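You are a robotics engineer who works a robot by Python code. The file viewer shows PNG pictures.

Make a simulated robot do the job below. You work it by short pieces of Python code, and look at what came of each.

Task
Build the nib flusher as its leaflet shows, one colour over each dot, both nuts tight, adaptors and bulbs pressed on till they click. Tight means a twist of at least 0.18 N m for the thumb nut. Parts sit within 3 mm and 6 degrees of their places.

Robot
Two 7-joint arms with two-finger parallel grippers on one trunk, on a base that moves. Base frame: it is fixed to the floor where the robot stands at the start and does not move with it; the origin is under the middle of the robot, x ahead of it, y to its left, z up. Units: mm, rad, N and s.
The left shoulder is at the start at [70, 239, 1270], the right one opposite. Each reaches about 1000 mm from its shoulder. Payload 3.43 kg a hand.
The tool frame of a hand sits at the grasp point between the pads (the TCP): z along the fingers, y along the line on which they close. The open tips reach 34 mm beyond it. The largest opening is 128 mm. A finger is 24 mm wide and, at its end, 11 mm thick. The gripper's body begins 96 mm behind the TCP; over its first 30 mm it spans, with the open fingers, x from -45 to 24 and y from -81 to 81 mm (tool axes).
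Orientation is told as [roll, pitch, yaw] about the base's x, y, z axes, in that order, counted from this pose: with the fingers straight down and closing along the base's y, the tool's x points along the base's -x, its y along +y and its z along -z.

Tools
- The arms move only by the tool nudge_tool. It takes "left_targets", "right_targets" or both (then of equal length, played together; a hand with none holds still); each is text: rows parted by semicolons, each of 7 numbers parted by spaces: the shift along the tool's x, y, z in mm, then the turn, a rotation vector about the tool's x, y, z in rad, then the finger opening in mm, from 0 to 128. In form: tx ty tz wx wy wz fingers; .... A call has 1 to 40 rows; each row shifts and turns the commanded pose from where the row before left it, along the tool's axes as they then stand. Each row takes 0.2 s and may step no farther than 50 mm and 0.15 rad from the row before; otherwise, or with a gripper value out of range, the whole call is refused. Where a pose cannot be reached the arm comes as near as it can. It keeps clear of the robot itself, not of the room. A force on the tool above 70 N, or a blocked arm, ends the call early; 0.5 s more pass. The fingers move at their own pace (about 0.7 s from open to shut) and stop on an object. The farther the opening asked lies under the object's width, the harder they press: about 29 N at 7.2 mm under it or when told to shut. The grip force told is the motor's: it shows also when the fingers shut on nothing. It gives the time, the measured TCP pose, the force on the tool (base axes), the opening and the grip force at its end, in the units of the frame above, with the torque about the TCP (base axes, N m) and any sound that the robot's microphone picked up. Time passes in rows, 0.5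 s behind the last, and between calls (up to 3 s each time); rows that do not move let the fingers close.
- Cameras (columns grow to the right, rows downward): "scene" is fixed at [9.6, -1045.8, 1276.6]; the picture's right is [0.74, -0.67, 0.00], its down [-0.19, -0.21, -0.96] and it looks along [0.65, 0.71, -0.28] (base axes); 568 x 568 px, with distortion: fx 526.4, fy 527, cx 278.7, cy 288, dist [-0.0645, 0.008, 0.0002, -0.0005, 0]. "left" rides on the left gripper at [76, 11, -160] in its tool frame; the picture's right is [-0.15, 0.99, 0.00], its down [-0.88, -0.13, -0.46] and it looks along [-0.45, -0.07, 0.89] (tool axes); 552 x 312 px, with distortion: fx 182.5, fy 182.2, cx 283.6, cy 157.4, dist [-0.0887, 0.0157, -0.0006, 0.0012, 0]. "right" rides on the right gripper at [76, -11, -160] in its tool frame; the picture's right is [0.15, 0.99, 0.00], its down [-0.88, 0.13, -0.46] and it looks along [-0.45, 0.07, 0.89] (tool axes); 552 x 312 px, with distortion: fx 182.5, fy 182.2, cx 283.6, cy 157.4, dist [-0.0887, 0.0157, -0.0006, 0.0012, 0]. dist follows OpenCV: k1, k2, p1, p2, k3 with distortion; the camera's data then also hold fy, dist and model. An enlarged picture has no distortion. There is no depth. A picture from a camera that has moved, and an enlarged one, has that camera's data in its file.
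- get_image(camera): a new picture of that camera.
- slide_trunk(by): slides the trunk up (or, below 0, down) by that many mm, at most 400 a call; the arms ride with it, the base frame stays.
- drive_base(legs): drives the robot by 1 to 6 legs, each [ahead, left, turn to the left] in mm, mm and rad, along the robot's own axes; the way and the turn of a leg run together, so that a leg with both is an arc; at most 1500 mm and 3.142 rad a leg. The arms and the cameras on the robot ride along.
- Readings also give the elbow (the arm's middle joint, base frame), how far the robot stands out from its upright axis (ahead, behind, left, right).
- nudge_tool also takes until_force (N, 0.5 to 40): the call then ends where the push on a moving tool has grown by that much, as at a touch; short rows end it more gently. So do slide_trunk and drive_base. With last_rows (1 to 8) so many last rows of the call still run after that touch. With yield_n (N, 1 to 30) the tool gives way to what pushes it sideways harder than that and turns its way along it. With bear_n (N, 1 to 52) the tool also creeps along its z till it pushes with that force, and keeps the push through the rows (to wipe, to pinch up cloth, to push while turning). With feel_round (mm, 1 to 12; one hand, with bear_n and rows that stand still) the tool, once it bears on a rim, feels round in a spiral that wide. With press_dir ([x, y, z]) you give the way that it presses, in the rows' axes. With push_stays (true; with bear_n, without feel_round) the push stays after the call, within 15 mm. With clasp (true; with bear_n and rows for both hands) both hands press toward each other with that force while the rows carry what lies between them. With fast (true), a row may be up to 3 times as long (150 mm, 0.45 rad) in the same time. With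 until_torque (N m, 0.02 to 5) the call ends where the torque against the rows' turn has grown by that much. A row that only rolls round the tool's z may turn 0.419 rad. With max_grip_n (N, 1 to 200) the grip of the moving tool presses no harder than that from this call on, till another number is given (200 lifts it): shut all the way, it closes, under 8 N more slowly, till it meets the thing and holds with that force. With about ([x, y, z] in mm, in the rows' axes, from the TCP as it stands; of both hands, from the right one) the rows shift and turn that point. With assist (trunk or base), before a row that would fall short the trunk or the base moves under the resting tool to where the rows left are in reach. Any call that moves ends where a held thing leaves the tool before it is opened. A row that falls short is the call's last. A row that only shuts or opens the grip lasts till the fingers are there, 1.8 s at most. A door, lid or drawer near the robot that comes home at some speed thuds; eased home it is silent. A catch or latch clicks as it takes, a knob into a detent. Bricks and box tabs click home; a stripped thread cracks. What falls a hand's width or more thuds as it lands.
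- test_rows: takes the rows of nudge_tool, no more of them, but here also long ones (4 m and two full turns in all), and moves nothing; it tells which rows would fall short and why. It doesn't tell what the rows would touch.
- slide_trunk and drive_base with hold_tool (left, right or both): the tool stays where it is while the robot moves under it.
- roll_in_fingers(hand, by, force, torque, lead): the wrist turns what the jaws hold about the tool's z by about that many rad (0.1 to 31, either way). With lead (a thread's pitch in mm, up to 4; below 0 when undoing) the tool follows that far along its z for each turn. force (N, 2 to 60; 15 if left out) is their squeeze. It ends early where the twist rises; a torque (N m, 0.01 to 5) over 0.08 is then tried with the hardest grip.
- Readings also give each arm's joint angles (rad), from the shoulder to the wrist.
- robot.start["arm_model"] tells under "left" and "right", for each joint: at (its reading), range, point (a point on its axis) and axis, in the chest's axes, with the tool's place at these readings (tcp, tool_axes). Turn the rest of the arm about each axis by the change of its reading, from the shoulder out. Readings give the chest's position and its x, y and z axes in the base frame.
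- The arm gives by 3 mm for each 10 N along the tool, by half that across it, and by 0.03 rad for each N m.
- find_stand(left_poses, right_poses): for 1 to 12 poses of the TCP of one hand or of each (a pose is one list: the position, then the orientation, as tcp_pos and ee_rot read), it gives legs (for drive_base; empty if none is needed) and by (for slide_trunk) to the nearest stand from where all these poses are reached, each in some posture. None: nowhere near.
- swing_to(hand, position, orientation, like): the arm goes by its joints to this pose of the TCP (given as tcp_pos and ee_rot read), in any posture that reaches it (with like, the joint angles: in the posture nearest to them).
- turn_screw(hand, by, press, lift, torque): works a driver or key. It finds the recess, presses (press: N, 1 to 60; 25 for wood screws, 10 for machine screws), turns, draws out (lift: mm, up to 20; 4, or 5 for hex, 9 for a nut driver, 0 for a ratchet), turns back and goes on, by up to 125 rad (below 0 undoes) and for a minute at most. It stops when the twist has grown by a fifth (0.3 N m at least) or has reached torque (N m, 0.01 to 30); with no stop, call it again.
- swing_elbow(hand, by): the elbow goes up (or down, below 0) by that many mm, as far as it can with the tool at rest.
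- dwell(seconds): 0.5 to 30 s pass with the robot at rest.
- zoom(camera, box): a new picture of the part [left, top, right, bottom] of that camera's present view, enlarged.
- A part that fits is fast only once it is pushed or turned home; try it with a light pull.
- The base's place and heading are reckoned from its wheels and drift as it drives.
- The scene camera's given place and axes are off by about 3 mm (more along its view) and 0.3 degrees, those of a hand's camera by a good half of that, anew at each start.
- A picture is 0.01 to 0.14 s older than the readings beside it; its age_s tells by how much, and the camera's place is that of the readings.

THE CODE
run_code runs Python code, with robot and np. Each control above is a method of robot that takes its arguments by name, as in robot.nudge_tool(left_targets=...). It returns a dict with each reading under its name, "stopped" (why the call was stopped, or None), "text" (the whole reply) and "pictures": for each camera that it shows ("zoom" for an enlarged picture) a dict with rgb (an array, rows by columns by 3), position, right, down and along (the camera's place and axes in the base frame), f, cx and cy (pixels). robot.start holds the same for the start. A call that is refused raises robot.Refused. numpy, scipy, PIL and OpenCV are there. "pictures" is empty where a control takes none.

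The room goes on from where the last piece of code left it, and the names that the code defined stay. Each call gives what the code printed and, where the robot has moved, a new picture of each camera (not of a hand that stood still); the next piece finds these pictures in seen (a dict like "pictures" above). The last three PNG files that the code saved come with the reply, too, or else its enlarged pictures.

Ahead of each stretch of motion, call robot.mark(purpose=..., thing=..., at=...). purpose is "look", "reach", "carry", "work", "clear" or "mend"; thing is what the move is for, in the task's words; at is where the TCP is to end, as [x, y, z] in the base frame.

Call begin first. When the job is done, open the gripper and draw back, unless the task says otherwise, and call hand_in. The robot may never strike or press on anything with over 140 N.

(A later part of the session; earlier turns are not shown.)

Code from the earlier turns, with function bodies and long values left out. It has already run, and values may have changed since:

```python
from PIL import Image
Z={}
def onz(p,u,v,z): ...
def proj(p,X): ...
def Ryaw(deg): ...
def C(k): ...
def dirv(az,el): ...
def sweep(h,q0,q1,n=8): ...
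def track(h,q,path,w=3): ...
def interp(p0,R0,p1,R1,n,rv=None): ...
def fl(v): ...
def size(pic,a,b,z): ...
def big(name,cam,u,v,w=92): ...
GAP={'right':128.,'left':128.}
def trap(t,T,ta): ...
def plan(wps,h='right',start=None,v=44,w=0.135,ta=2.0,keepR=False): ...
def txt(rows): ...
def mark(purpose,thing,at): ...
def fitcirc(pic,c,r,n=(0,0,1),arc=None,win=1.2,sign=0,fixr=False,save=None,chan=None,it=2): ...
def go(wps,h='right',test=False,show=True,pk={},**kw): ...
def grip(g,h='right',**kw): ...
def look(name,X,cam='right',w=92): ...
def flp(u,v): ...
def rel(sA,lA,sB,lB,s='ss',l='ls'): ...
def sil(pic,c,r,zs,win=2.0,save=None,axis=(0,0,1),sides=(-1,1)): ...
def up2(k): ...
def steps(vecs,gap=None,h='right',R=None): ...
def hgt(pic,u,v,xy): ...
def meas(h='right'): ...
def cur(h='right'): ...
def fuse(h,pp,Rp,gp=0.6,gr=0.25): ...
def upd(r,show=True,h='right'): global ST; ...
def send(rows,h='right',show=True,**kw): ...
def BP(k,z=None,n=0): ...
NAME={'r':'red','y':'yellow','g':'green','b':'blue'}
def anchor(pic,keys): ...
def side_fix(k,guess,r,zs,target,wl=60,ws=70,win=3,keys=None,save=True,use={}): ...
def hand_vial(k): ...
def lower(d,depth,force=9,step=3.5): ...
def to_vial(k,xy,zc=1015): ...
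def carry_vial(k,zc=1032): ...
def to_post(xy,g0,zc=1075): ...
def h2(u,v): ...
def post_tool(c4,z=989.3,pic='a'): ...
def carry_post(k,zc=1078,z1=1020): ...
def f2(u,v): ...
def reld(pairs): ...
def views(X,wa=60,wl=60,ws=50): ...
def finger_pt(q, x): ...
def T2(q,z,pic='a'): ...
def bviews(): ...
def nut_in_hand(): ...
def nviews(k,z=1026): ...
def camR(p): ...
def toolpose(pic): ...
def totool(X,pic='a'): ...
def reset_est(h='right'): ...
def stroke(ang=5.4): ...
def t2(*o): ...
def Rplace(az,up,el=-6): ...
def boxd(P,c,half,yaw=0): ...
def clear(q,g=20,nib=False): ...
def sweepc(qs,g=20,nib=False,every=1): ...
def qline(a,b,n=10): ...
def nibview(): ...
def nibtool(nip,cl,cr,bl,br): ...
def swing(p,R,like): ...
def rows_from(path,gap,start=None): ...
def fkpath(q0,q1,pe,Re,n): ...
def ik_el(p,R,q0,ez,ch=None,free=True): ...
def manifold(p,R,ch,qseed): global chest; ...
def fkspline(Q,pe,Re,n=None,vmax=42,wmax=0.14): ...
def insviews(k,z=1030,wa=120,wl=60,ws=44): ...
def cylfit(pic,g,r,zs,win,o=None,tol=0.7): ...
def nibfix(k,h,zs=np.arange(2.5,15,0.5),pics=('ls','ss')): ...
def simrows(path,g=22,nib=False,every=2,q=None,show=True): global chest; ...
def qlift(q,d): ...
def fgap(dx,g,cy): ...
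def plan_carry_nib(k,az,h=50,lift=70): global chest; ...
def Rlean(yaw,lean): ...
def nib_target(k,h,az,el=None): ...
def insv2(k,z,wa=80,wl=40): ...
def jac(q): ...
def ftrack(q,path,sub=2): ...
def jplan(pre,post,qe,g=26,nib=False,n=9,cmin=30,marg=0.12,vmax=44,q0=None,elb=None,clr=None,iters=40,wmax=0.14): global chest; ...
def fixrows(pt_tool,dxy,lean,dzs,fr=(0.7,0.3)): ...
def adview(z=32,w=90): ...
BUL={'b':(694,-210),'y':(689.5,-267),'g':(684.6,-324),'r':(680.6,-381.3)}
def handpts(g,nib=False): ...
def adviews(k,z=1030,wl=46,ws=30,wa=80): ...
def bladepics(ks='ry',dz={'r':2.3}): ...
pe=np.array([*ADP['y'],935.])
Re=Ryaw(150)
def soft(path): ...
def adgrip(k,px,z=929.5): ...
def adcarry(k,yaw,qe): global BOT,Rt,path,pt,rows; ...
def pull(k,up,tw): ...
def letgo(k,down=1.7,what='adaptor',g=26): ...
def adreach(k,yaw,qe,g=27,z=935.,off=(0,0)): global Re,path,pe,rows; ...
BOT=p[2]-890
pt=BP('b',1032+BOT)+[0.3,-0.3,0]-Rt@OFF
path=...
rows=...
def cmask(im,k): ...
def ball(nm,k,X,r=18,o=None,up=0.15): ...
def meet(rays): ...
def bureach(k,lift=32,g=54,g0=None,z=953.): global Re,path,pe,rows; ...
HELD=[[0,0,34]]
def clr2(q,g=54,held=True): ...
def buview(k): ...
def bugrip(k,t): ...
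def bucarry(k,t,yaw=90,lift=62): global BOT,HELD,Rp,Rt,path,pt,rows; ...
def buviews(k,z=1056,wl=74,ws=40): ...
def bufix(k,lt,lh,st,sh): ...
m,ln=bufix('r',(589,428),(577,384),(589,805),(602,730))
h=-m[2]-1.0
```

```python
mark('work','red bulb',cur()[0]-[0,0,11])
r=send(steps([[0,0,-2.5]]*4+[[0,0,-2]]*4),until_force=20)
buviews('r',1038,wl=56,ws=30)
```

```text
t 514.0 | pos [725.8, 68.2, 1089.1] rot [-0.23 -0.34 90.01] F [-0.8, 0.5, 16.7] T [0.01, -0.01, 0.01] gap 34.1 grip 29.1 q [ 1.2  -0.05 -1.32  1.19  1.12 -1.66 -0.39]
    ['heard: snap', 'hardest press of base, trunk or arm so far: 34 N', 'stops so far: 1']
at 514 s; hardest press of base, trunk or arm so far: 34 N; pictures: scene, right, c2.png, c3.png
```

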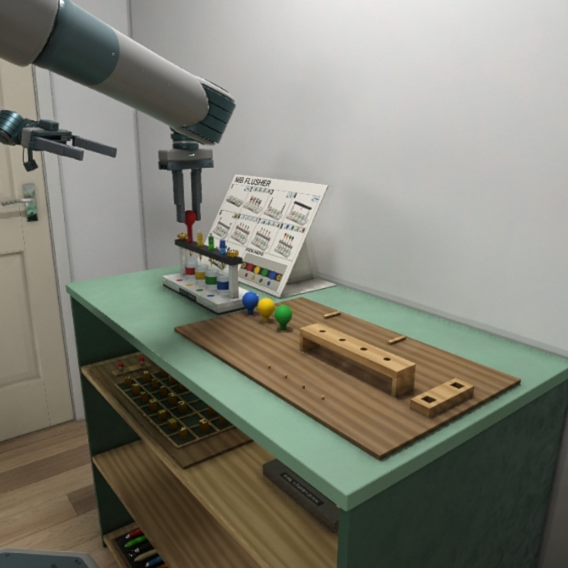

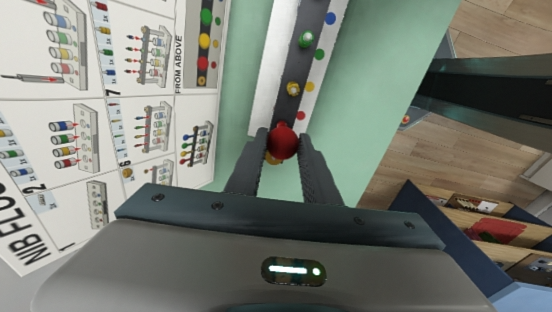

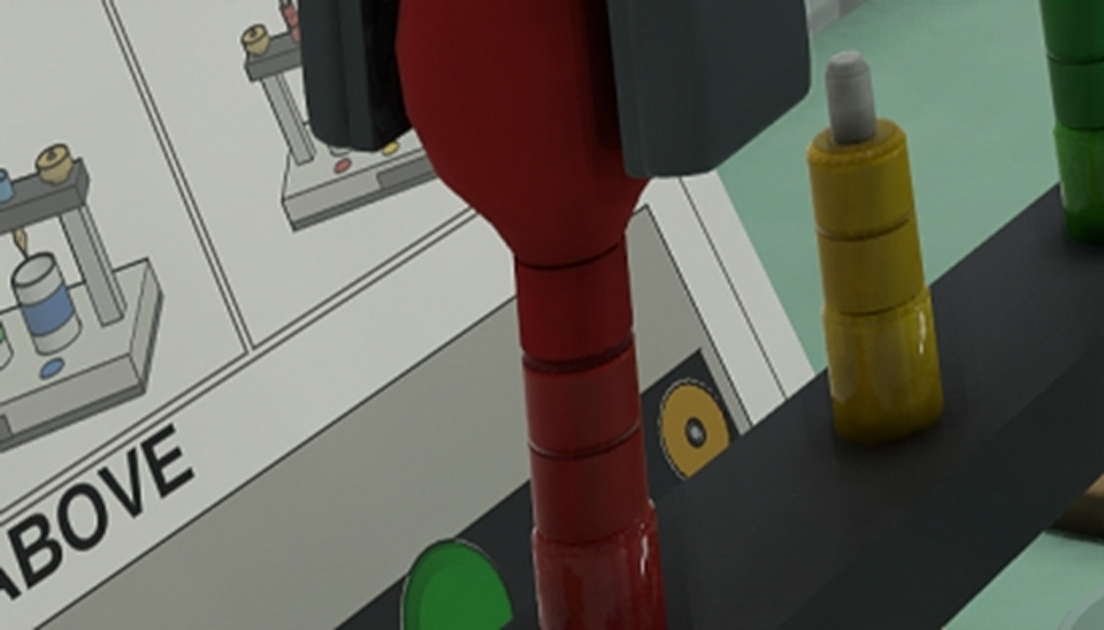

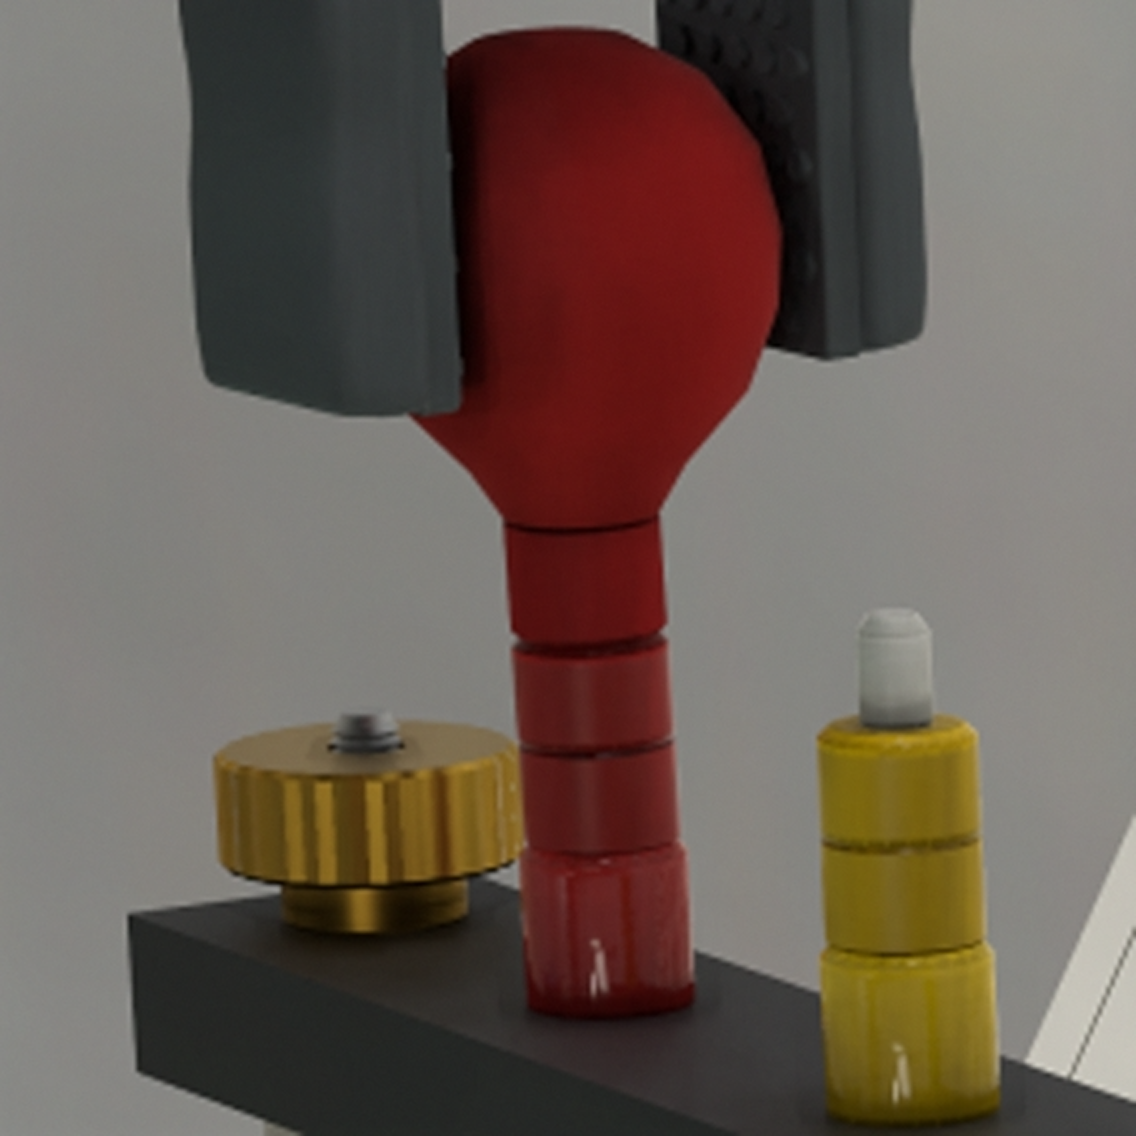

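```python
def bupull(k,up):
    g=GAP['right']; send([[0,0,-up*.5,0,0,0,g]]*2); reset_est(); GAP['right']=g
    look('ss',BP(k,1025),'scene',32); Image.fromarray(up2('ss')).save('c3.png')
bupull('r',9.8)
```

```text
t 514.9 | pos [724.8, 67.8, 1092.6] rot [ 0.   -0.29 90.07] F [0.8, 0.5, -0.1] T [0.03, -0.09, -0.02] gap 34.1 grip 28.9 q [ 1.22 -0.05 -1.34  1.21  1.15 -1.66 -0.38]
    ['hardest press of base, trunk or arm so far: 34 N', 'stops so far: 1']
at 515 s; hardest press of base, trunk or arm so far: 34 N; pictures: scene, c3.png
```

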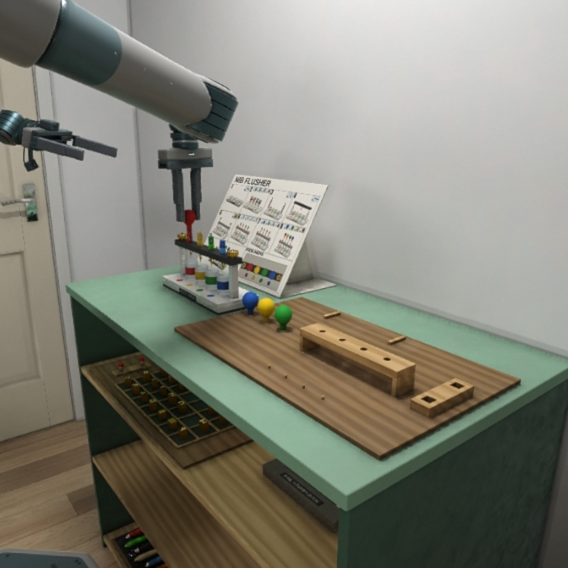

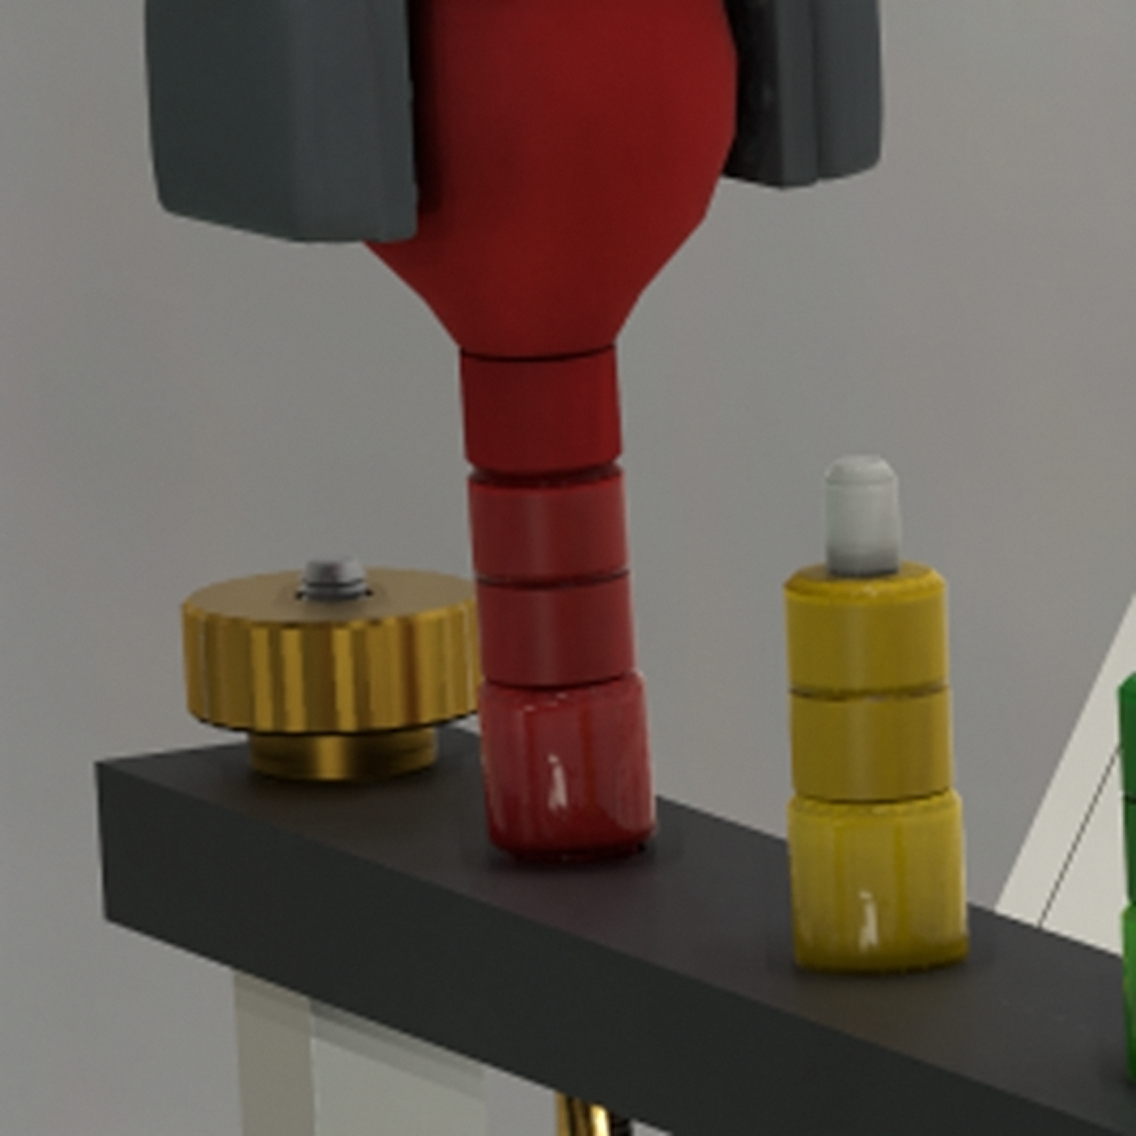

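```python
def buletgo(k,d):
    mark('clear',NAME[k]+' bulb',cur()[0])
    send(steps([d])+[[0,0,0,0,0,0,54]])
    look('ss',BP(k,1040),'scene',44); Image.fromarray(up2('ss')).save('c3.png')
buletgo('r',[1.0,-0.2,-1.3])
def bureach(k,g=54,z=953.):
    global pe,Re,rows,path,HELD
    HELD=[[0,0,34]]
    p,R=cur(); Re=Ryaw(86); pe=np.array([*BUL[k],z])
    path=jplan([(p+[0,-4,14],R),(p+[-1,-22,30],R)],[(pe+[0,0,56],Re),(pe+[0,0,28],Re),(pe,Re)],[1.0,0.7,-1.3,1.6,1.15,-1.4,-0.6],clr=lambda q:clr2(q,g),cmin=30)
    rows=rows_from(soft(path),g); print(len(rows),robot.test_rows(right_targets=txt(rows))['text'])
bureach('y')
```

```text
t 515.6 | pos [726.3, 68.4, 1090.0] rot [ 0.23 -0.06 89.95] F [0.2, 0.1, 0.1] T [0.0, 0.02, 0.0] gap 54.2 grip 0.1 q [ 1.22 -0.05 -1.34  1.2   1.15 -1.66 -0.39]
    ['hardest press of base, trunk or arm so far: 34 N', 'stops so far: 1']
cost 0.22 rows 13 margin 0.26
[ 726.   66. 1100.] zax [-0.  0. -1.] q [ 1.23 -0.05 -1.33  1.21  1.16 -1.67 -0.38] elb 1317 clear 1 26
[ 725.   48. 1120.] zax [-0.  0. -1.] q [ 1.24 -0.   -1.31  1.28  1.18 -1.71 -0.36] elb 1325 clear 1 46
[ 724.    7. 1125.] zax [-0.02  0.01 -1.  ] q [ 1.24  0.09 -1.3   1.37  1.21 -1.73 -0.38] elb 1323 clear 1 51
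[ 723.  -35. 1125.] zax [-0.02  0.   -1.  ] q [ 1.23  0.18 -1.28  1.45  1.23 -1.74 -0.41] elb 1320 clear 1 51
[ 720.  -76. 1123.] zax [-0.03  0.   -1.  ] q [ 1.22  0.27 -1.28  1.52  1.24 -1.75 -0.43] elb 1317 clear 1 49
[ 717. -117. 1117.] zax [-0.02 -0.   -1.  ] q [ 1.2   0.36 -1.27  1.59  1.24 -1.74 -0.45] elb 1314 clear 1 43
[ 712. -156. 1104.] zax [-0.02 -0.01 -1.  ] q [ 1.17  0.44 -1.27  1.64  1.23 -1.73 -0.47] elb 1308 clear 1 30
[ 707. -192. 1083.] zax [-0.02 -0.01 -1.  ] q [ 1.14  0.51 -1.28  1.67  1.21 -1.69 -0.49] elb 1300 clear 1 31
[ 700. -223. 1056.] zax [-0.02 -0.01 -1.  ] q [ 1.09  0.58 -1.28  1.69  1.18 -1.64 -0.5 ] elb 1289 clear 1 55
[ 694. -252. 1027.] zax [-0.01 -0.   -1.  ] q [ 1.04  0.64 -1.28  1.7   1.15 -1.58 -0.52] elb 1278 clear 2 53
[ 690. -267.  991.] zax [ 0.  0. -1.] q [ 0.99  0.66 -1.3   1.67  1.11 -1.51 -0.54] elb 1264 clear 2 17
[ 690. -265.  962.] zax [-0.  0. -1.] q [ 0.95  0.64 -1.31  1.62  1.08 -1.47 -0.56] elb 1252 clear 2 -12
[ 690. -265.  953.] zax [ 0.  0. -1.] q [ 0.94  0.63 -1.32  1.61  1.07 -1.45 -0.56] elb 1248 clear 2 -18
15 every row is in reach
at 516 s; hardest press of base, trunk or arm so far: 34 N; pictures: scene, right, c3.png
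```

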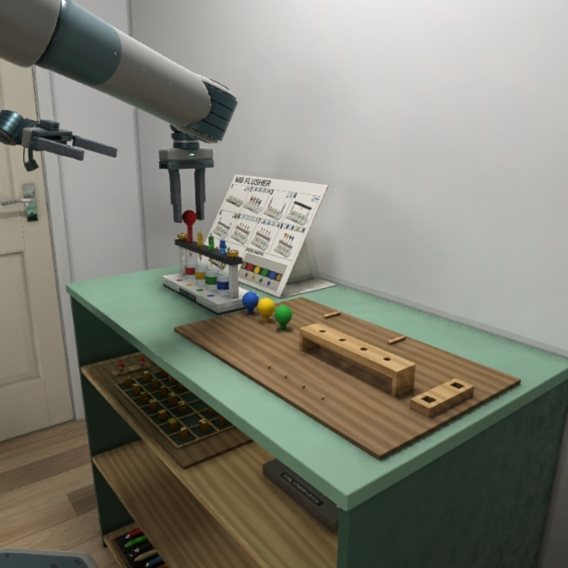

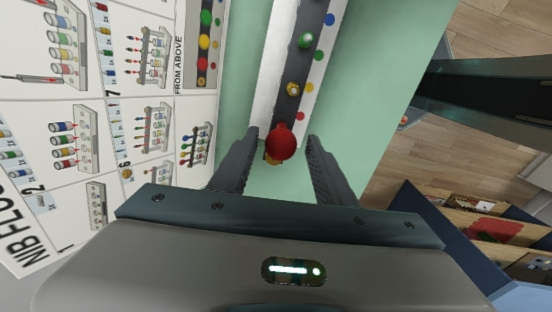

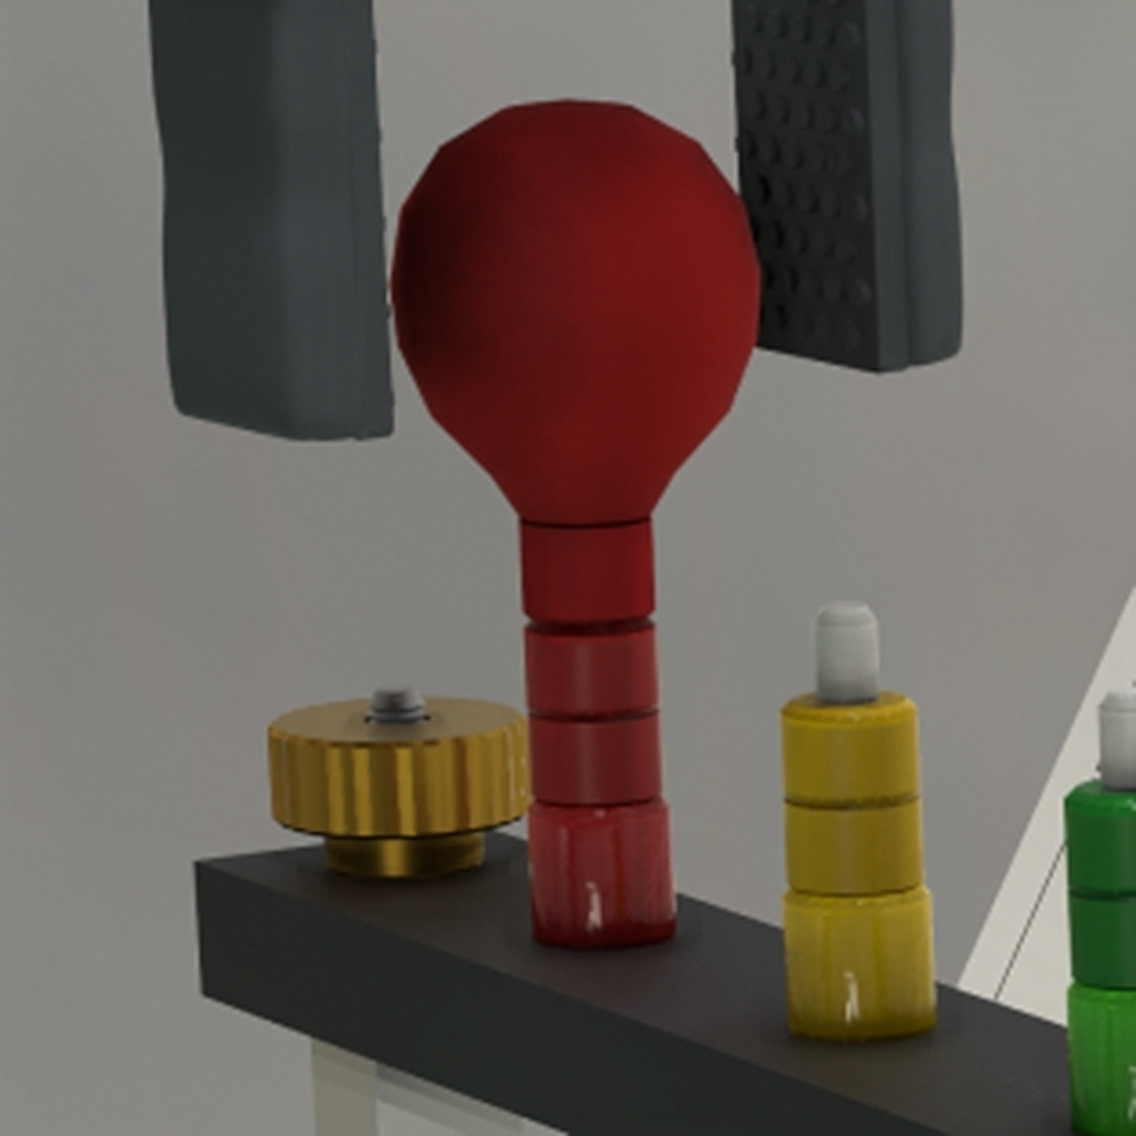

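```python
mark('reach','yellow bulb',pe)
send(rows)
print(cur()[0]-pe)
t=buview('y')
```

```text
t 519.3 | pos [688.4, -267.2, 954.3] rot [ 0.06  0.11 85.89] F [1.0, 0.0, -0.3] T [0.02, 0.01, 0.02] gap 54.2 grip 0.1 q [ 0.95  0.63 -1.32  1.61  1.07 -1.45 -0.56]
    ['hardest press of base, trunk or arm so far: 34 N', 'stops so far: 1']
[-1.29 -1.32  0.91]
bulb in tool [-1.12 -1.47 31.67] r 17.698359993388113 (np.int64(358), np.float64(0.24283349578346158))
at 519 s; hardest press of base, trunk or arm so far: 34 N; pictures: scene, right, c1.png
```

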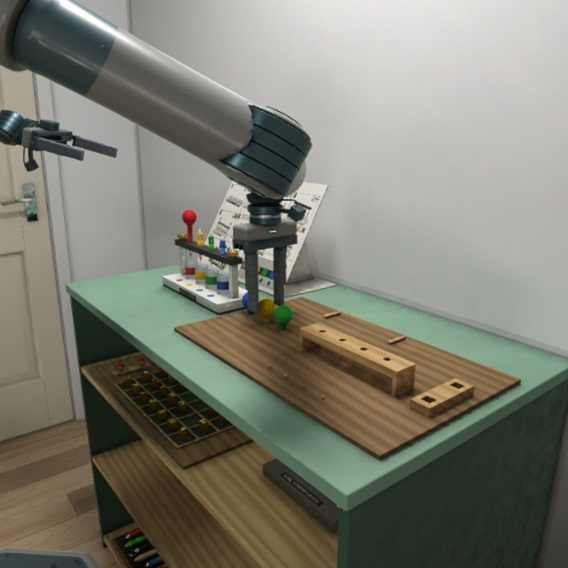

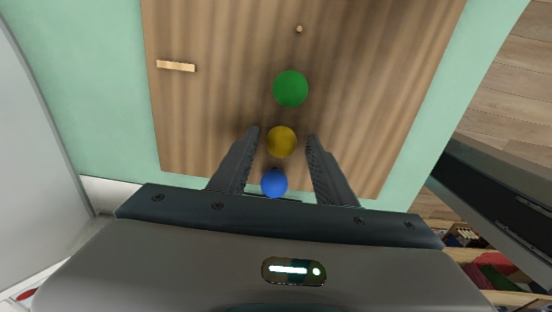

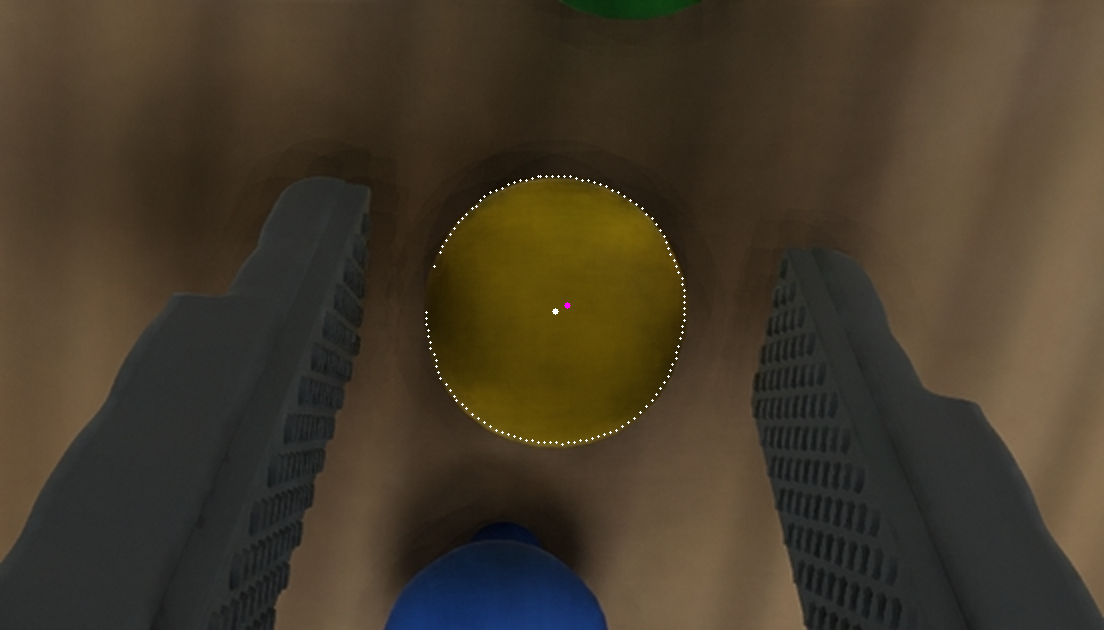

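```python
t=bugrip('y',t)
bucarry('y',t)
```

```text
t 520.6 | pos [691.2, -266.2, 944.0] rot [ 0.23  0.29 85.77] F [-0.4, -0.6, 0.0] T [-0.01, 0.0, 0.01] gap 34.4 grip 29.5 q [ 0.94  0.62 -1.33  1.58  1.06 -1.44 -0.57]
    ['hardest press of base, trunk or arm so far: 34 N', 'stops so far: 1']
bulb in tool [ 0.28  0.05 20.56] r 17.720360889900107 (np.int64(416), np.float64(0.20624773425120857))
cost 0.2 rows 12 margin 0.25
[ 691. -265.  954.] zax [-0. -0. -1.] q [ 0.95  0.63 -1.32  1.6   1.07 -1.46 -0.56] elb 1247 clear 2 -12
[ 690. -267.  983.] zax [-0. -0. -1.] q [ 0.98  0.65 -1.31  1.65  1.1  -1.5  -0.54] elb 1260 clear 2 -12
[ 697. -256. 1023.] zax [ 0.01 -0.01 -1.  ] q [ 1.04  0.63 -1.29  1.69  1.13 -1.57 -0.51] elb 1276 clear 2 27
[ 714. -232. 1055.] zax [ 0.03 -0.03 -1.  ] q [ 1.1   0.58 -1.29  1.68  1.14 -1.63 -0.49] elb 1289 clear 1 56
[ 729. -204. 1085.] zax [ 0.06 -0.05 -1.  ] q [ 1.15  0.51 -1.29  1.66  1.13 -1.68 -0.47] elb 1303 clear 1 35
[ 739. -170. 1111.] zax [ 0.09 -0.06 -0.99] q [ 1.2   0.44 -1.29  1.63  1.13 -1.71 -0.45] elb 1315 clear 1 24
[ 742. -130. 1126.] zax [ 0.08 -0.03 -1.  ] q [ 1.22  0.37 -1.28  1.59  1.15 -1.73 -0.43] elb 1320 clear 1 33
[ 738.  -87. 1133.] zax [ 0.06 -0.01 -1.  ] q [ 1.23  0.28 -1.28  1.54  1.17 -1.74 -0.41] elb 1322 clear 1 37
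[ 732.  -44. 1135.] zax [ 0.04 -0.   -1.  ] q [ 1.24  0.19 -1.28  1.48  1.18 -1.75 -0.38] elb 1323 clear 1 39
[ 724.   -1. 1136.] zax [ 0.01  0.   -1.  ] q [ 1.24  0.1  -1.28  1.4   1.19 -1.76 -0.35] elb 1324 clear 1 40
[ 722.   14. 1114.] zax [-0. -0. -1.] q [ 1.22  0.07 -1.3   1.35  1.17 -1.73 -0.36] elb 1314 clear 1 18
[ 722.   14. 1104.] zax [-0. -0. -1.] q [ 1.21  0.07 -1.31  1.35  1.16 -1.71 -0.36] elb 1309 clear 1 8
14 every row is in reach
at 521 s; hardest press of base, trunk or arm so far: 34 N; pictures: scene, right, c2.png, c1.png
```

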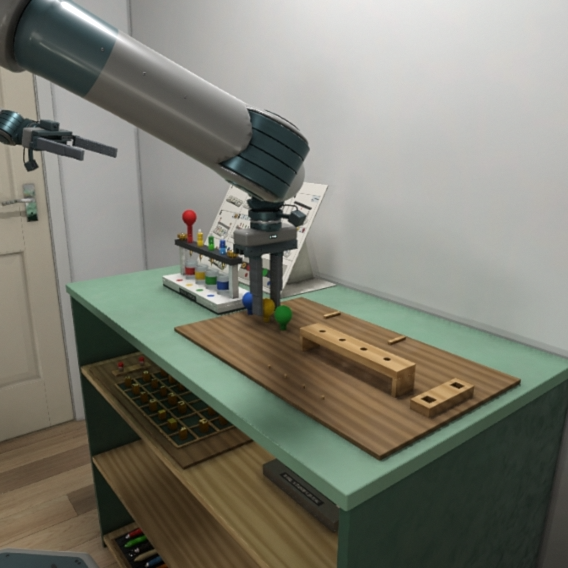

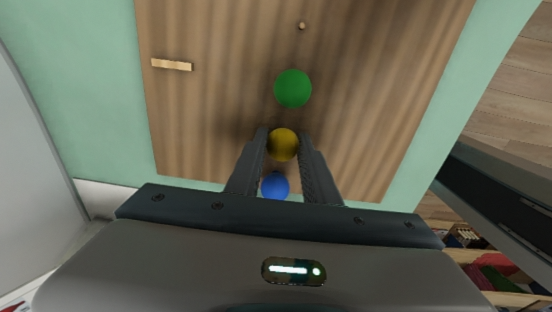

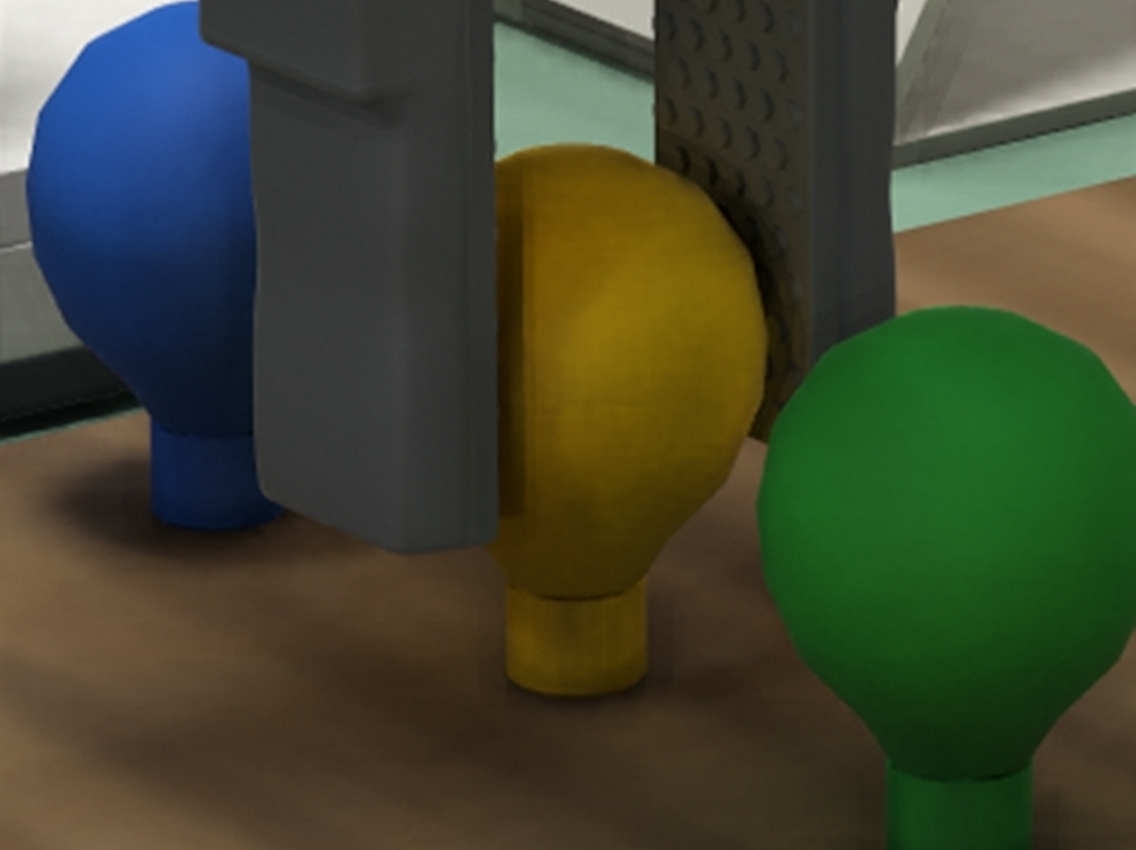

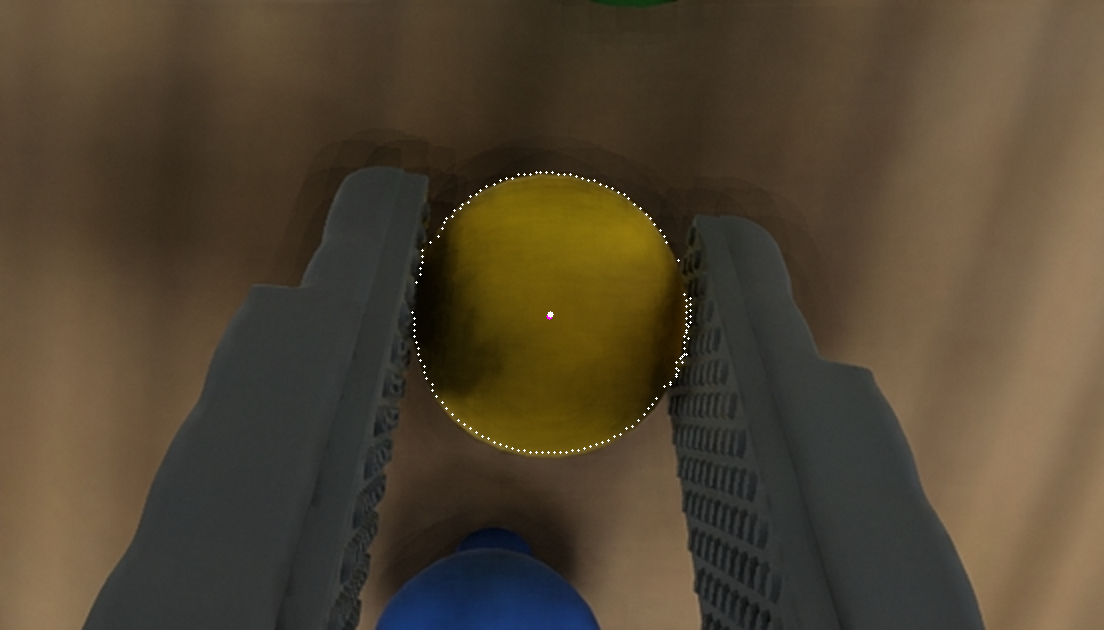

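```python
mark('carry','yellow bulb',pt-[0,0,16])
send(rows)
print(cur()[0]-pt)
buviews('y',1064,wl=76)
```

```text
t 524.0 | pos [723.8, 13.5, 1103.6] rot [-0.11  0.06 89.67] F [0.0, -0.3, -0.4] T [0.01, -0.03, -0.02] gap 34.4 grip 29.2 q [ 1.2   0.07 -1.3   1.36  1.14 -1.72 -0.36]
    ['hardest press of base, trunk or arm so far: 34 N', 'stops so far: 1']
[ 1.05 -0.08 -0.19]
at 524 s; hardest press of base, trunk or arm so far: 34 N; pictures: scene, right, c2.png, c3.png
```

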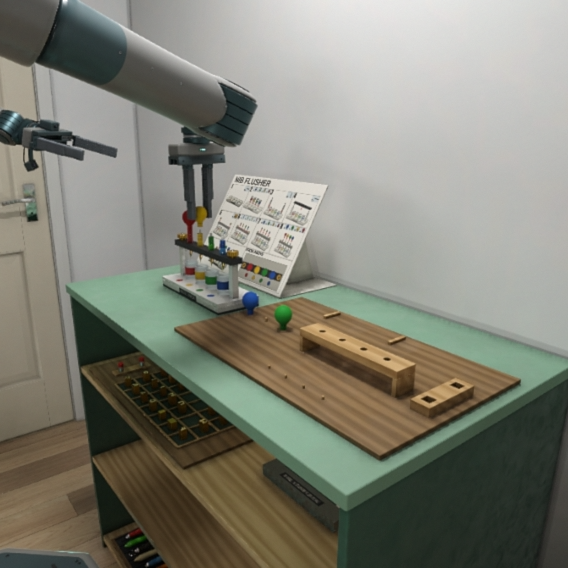

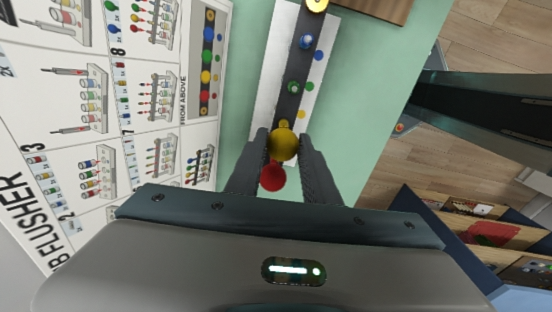

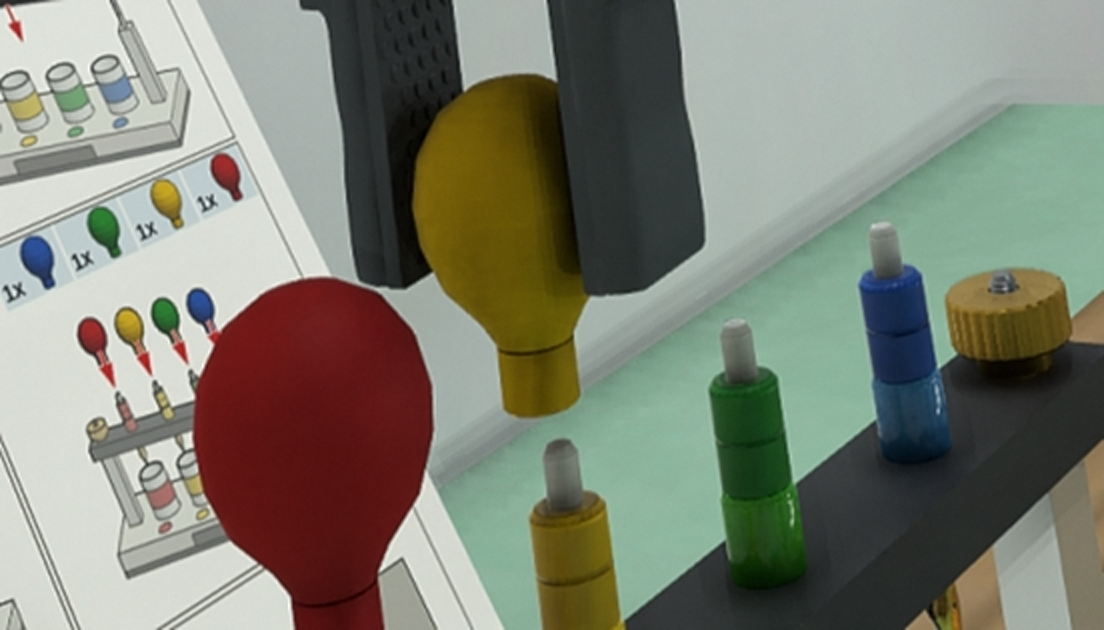

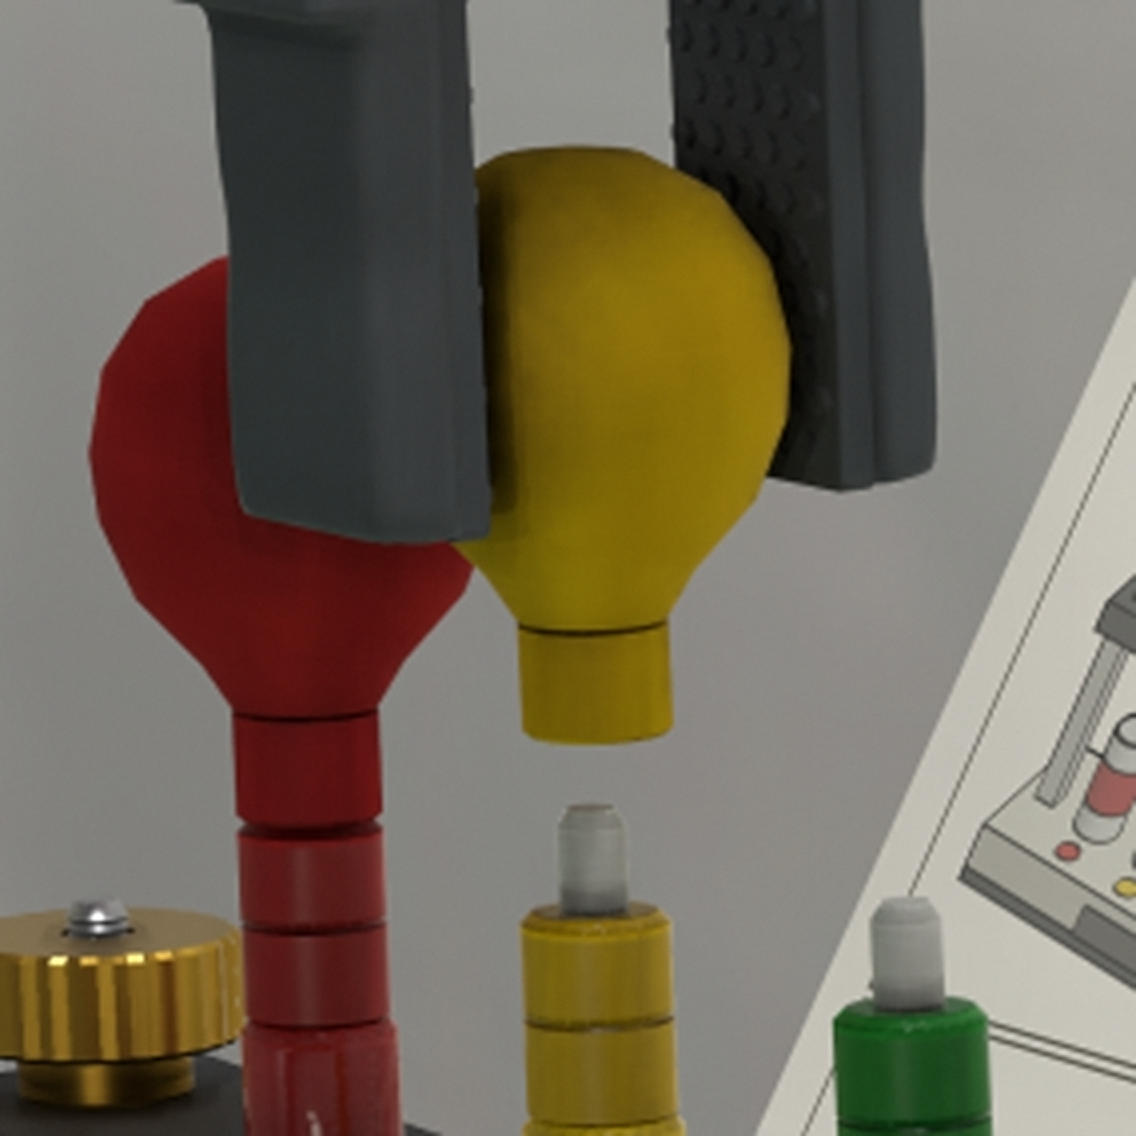

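```python
m,ln=bufix('y',(559.5,444),(542,402),(591,808),(597.5,730))
h=-m[2]-1.0
if np.linalg.norm(ln)<np.radians(4) and np.linalg.norm(m[:2])<4:
    send(fixrows(np.array([0,0,BOT]),m[:2],ln if np.linalg.norm(ln)>np.radians(1) else ln*0,[h*.35,h*.4,h*.25]),until_force=3)
    buviews('y',1043,wl=44,ws=26)
```

```text
target [ 722.53   14.61 1042.48] [0.4, 0.4] held [ 724.26   15.57 1049.01] [0.1, 0.1] move [-1.73 -0.96 -6.53]
ls middle off -0.95 height 32.5 r 17.44 (np.int64(141), np.float64(0.33120404118825336))
ss middle off 0.68 height 32.2 r 17.59 (np.int64(252), np.float64(0.21665528422392313))
lean [1.74 0.44]
t 525.0 | pos [720.1, 14.1, 1097.4] rot [-1.6  -0.23 89.61] F [1.1, -0.1, 0.0] T [-0.01, -0.01, -0.02] gap 34.4 grip 28.7 q [ 1.18  0.09 -1.3   1.4   1.12 -1.7  -0.34]
    ['hardest press of base, trunk or arm so far: 34 N', 'stops so far: 1']
at 525 s; hardest press of base, trunk or arm so far: 34 N; pictures: scene, right, c2.png, c3.png
```

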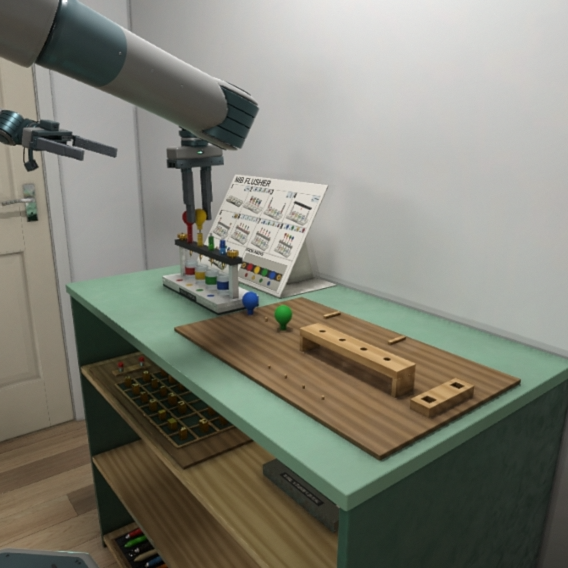

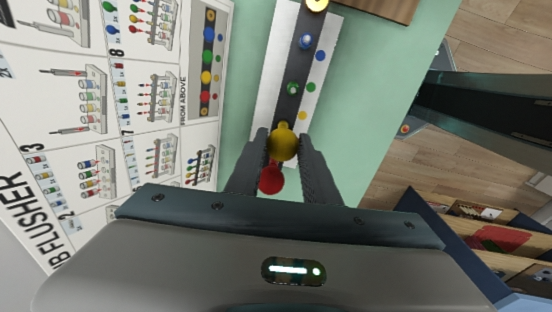

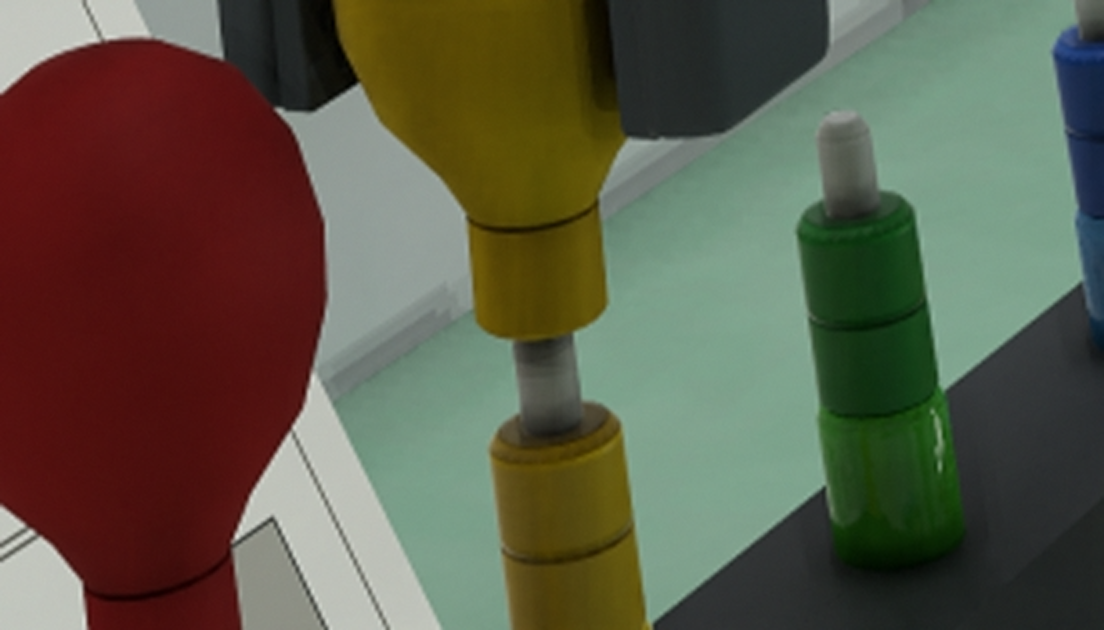

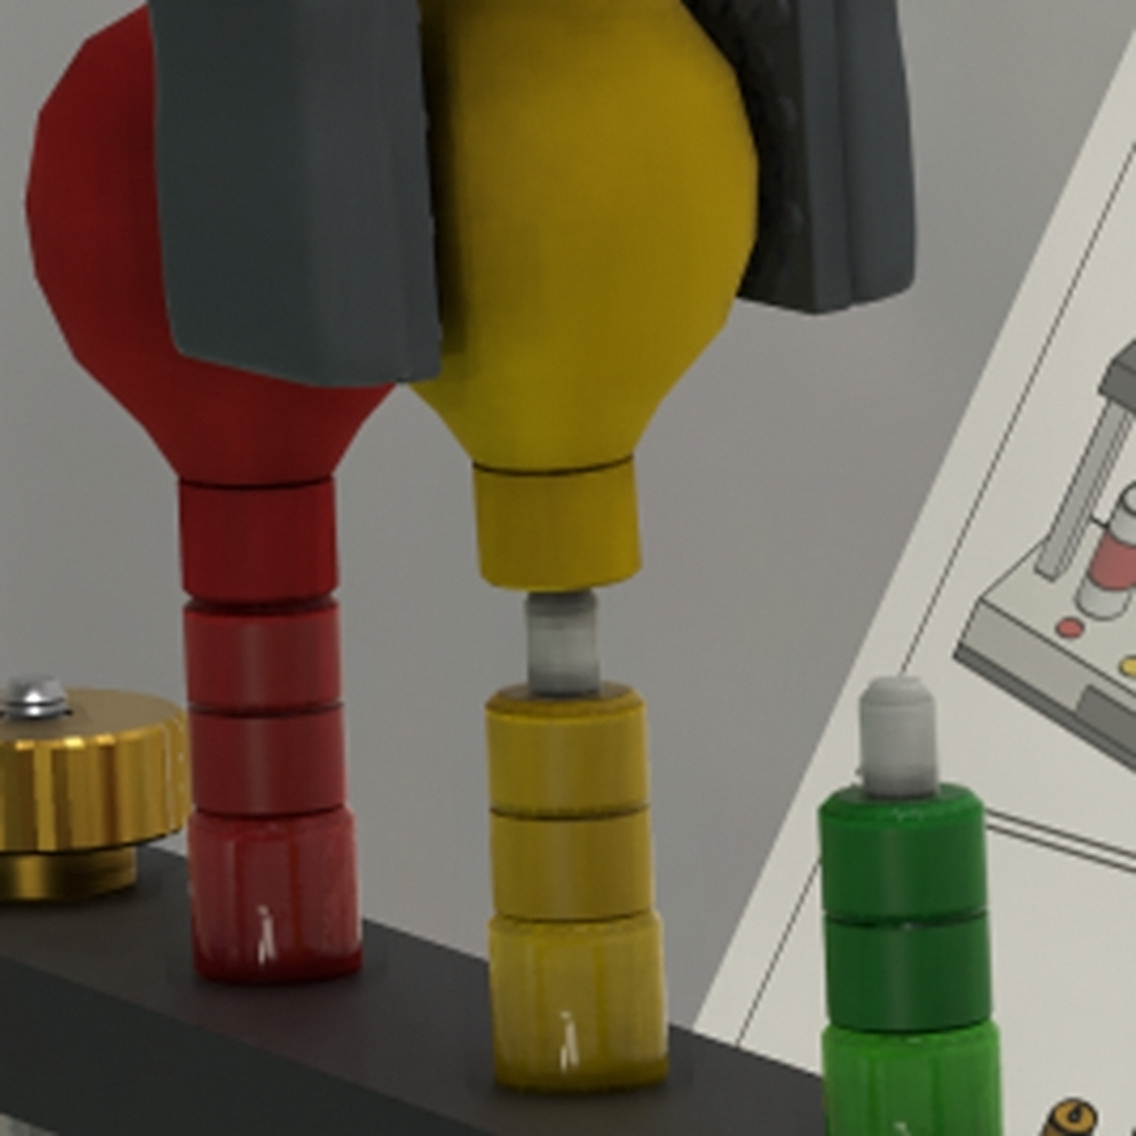

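```python
mark('work','yellow bulb',cur()[0]-[0,0,9.5])
r=send(steps([[0,0,-2.5]]*3+[[0,0,-2.2]]*4),until_force=20)
if 'snap' in r['text']: bupull('y',1.6+0.5*r['right_contact_force'][2])
else: buviews('y',1038,wl=56,ws=30)
```

```text
t 526.6 | pos [720.0, 12.9, 1087.4] rot [-1.83 -0.46 89.67] F [-0.3, -0.4, 11.3] T [-0.03, 0.05, -0.01] gap 34.4 grip 29.2 q [ 1.17  0.09 -1.31  1.39  1.1  -1.68 -0.35]
    ['heard: snap', 'hardest press of base, trunk or arm so far: 34 N', 'stops so far: 1']
t 527.3 | pos [720.3, 13.0, 1087.4] rot [-1.6  -0.34 89.67] F [-1.1, 0.4, 1.5] T [-0.02, 0.05, -0.01] gap 34.4 grip 29.3 q [ 1.17  0.09 -1.31  1.39  1.11 -1.69 -0.35]
    ['hardest press of base, trunk or arm so far: 34 N', 'stops so far: 1']
at 527 s; hardest press of base, trunk or arm so far: 34 N; pictures: scene, right, c3.png
```

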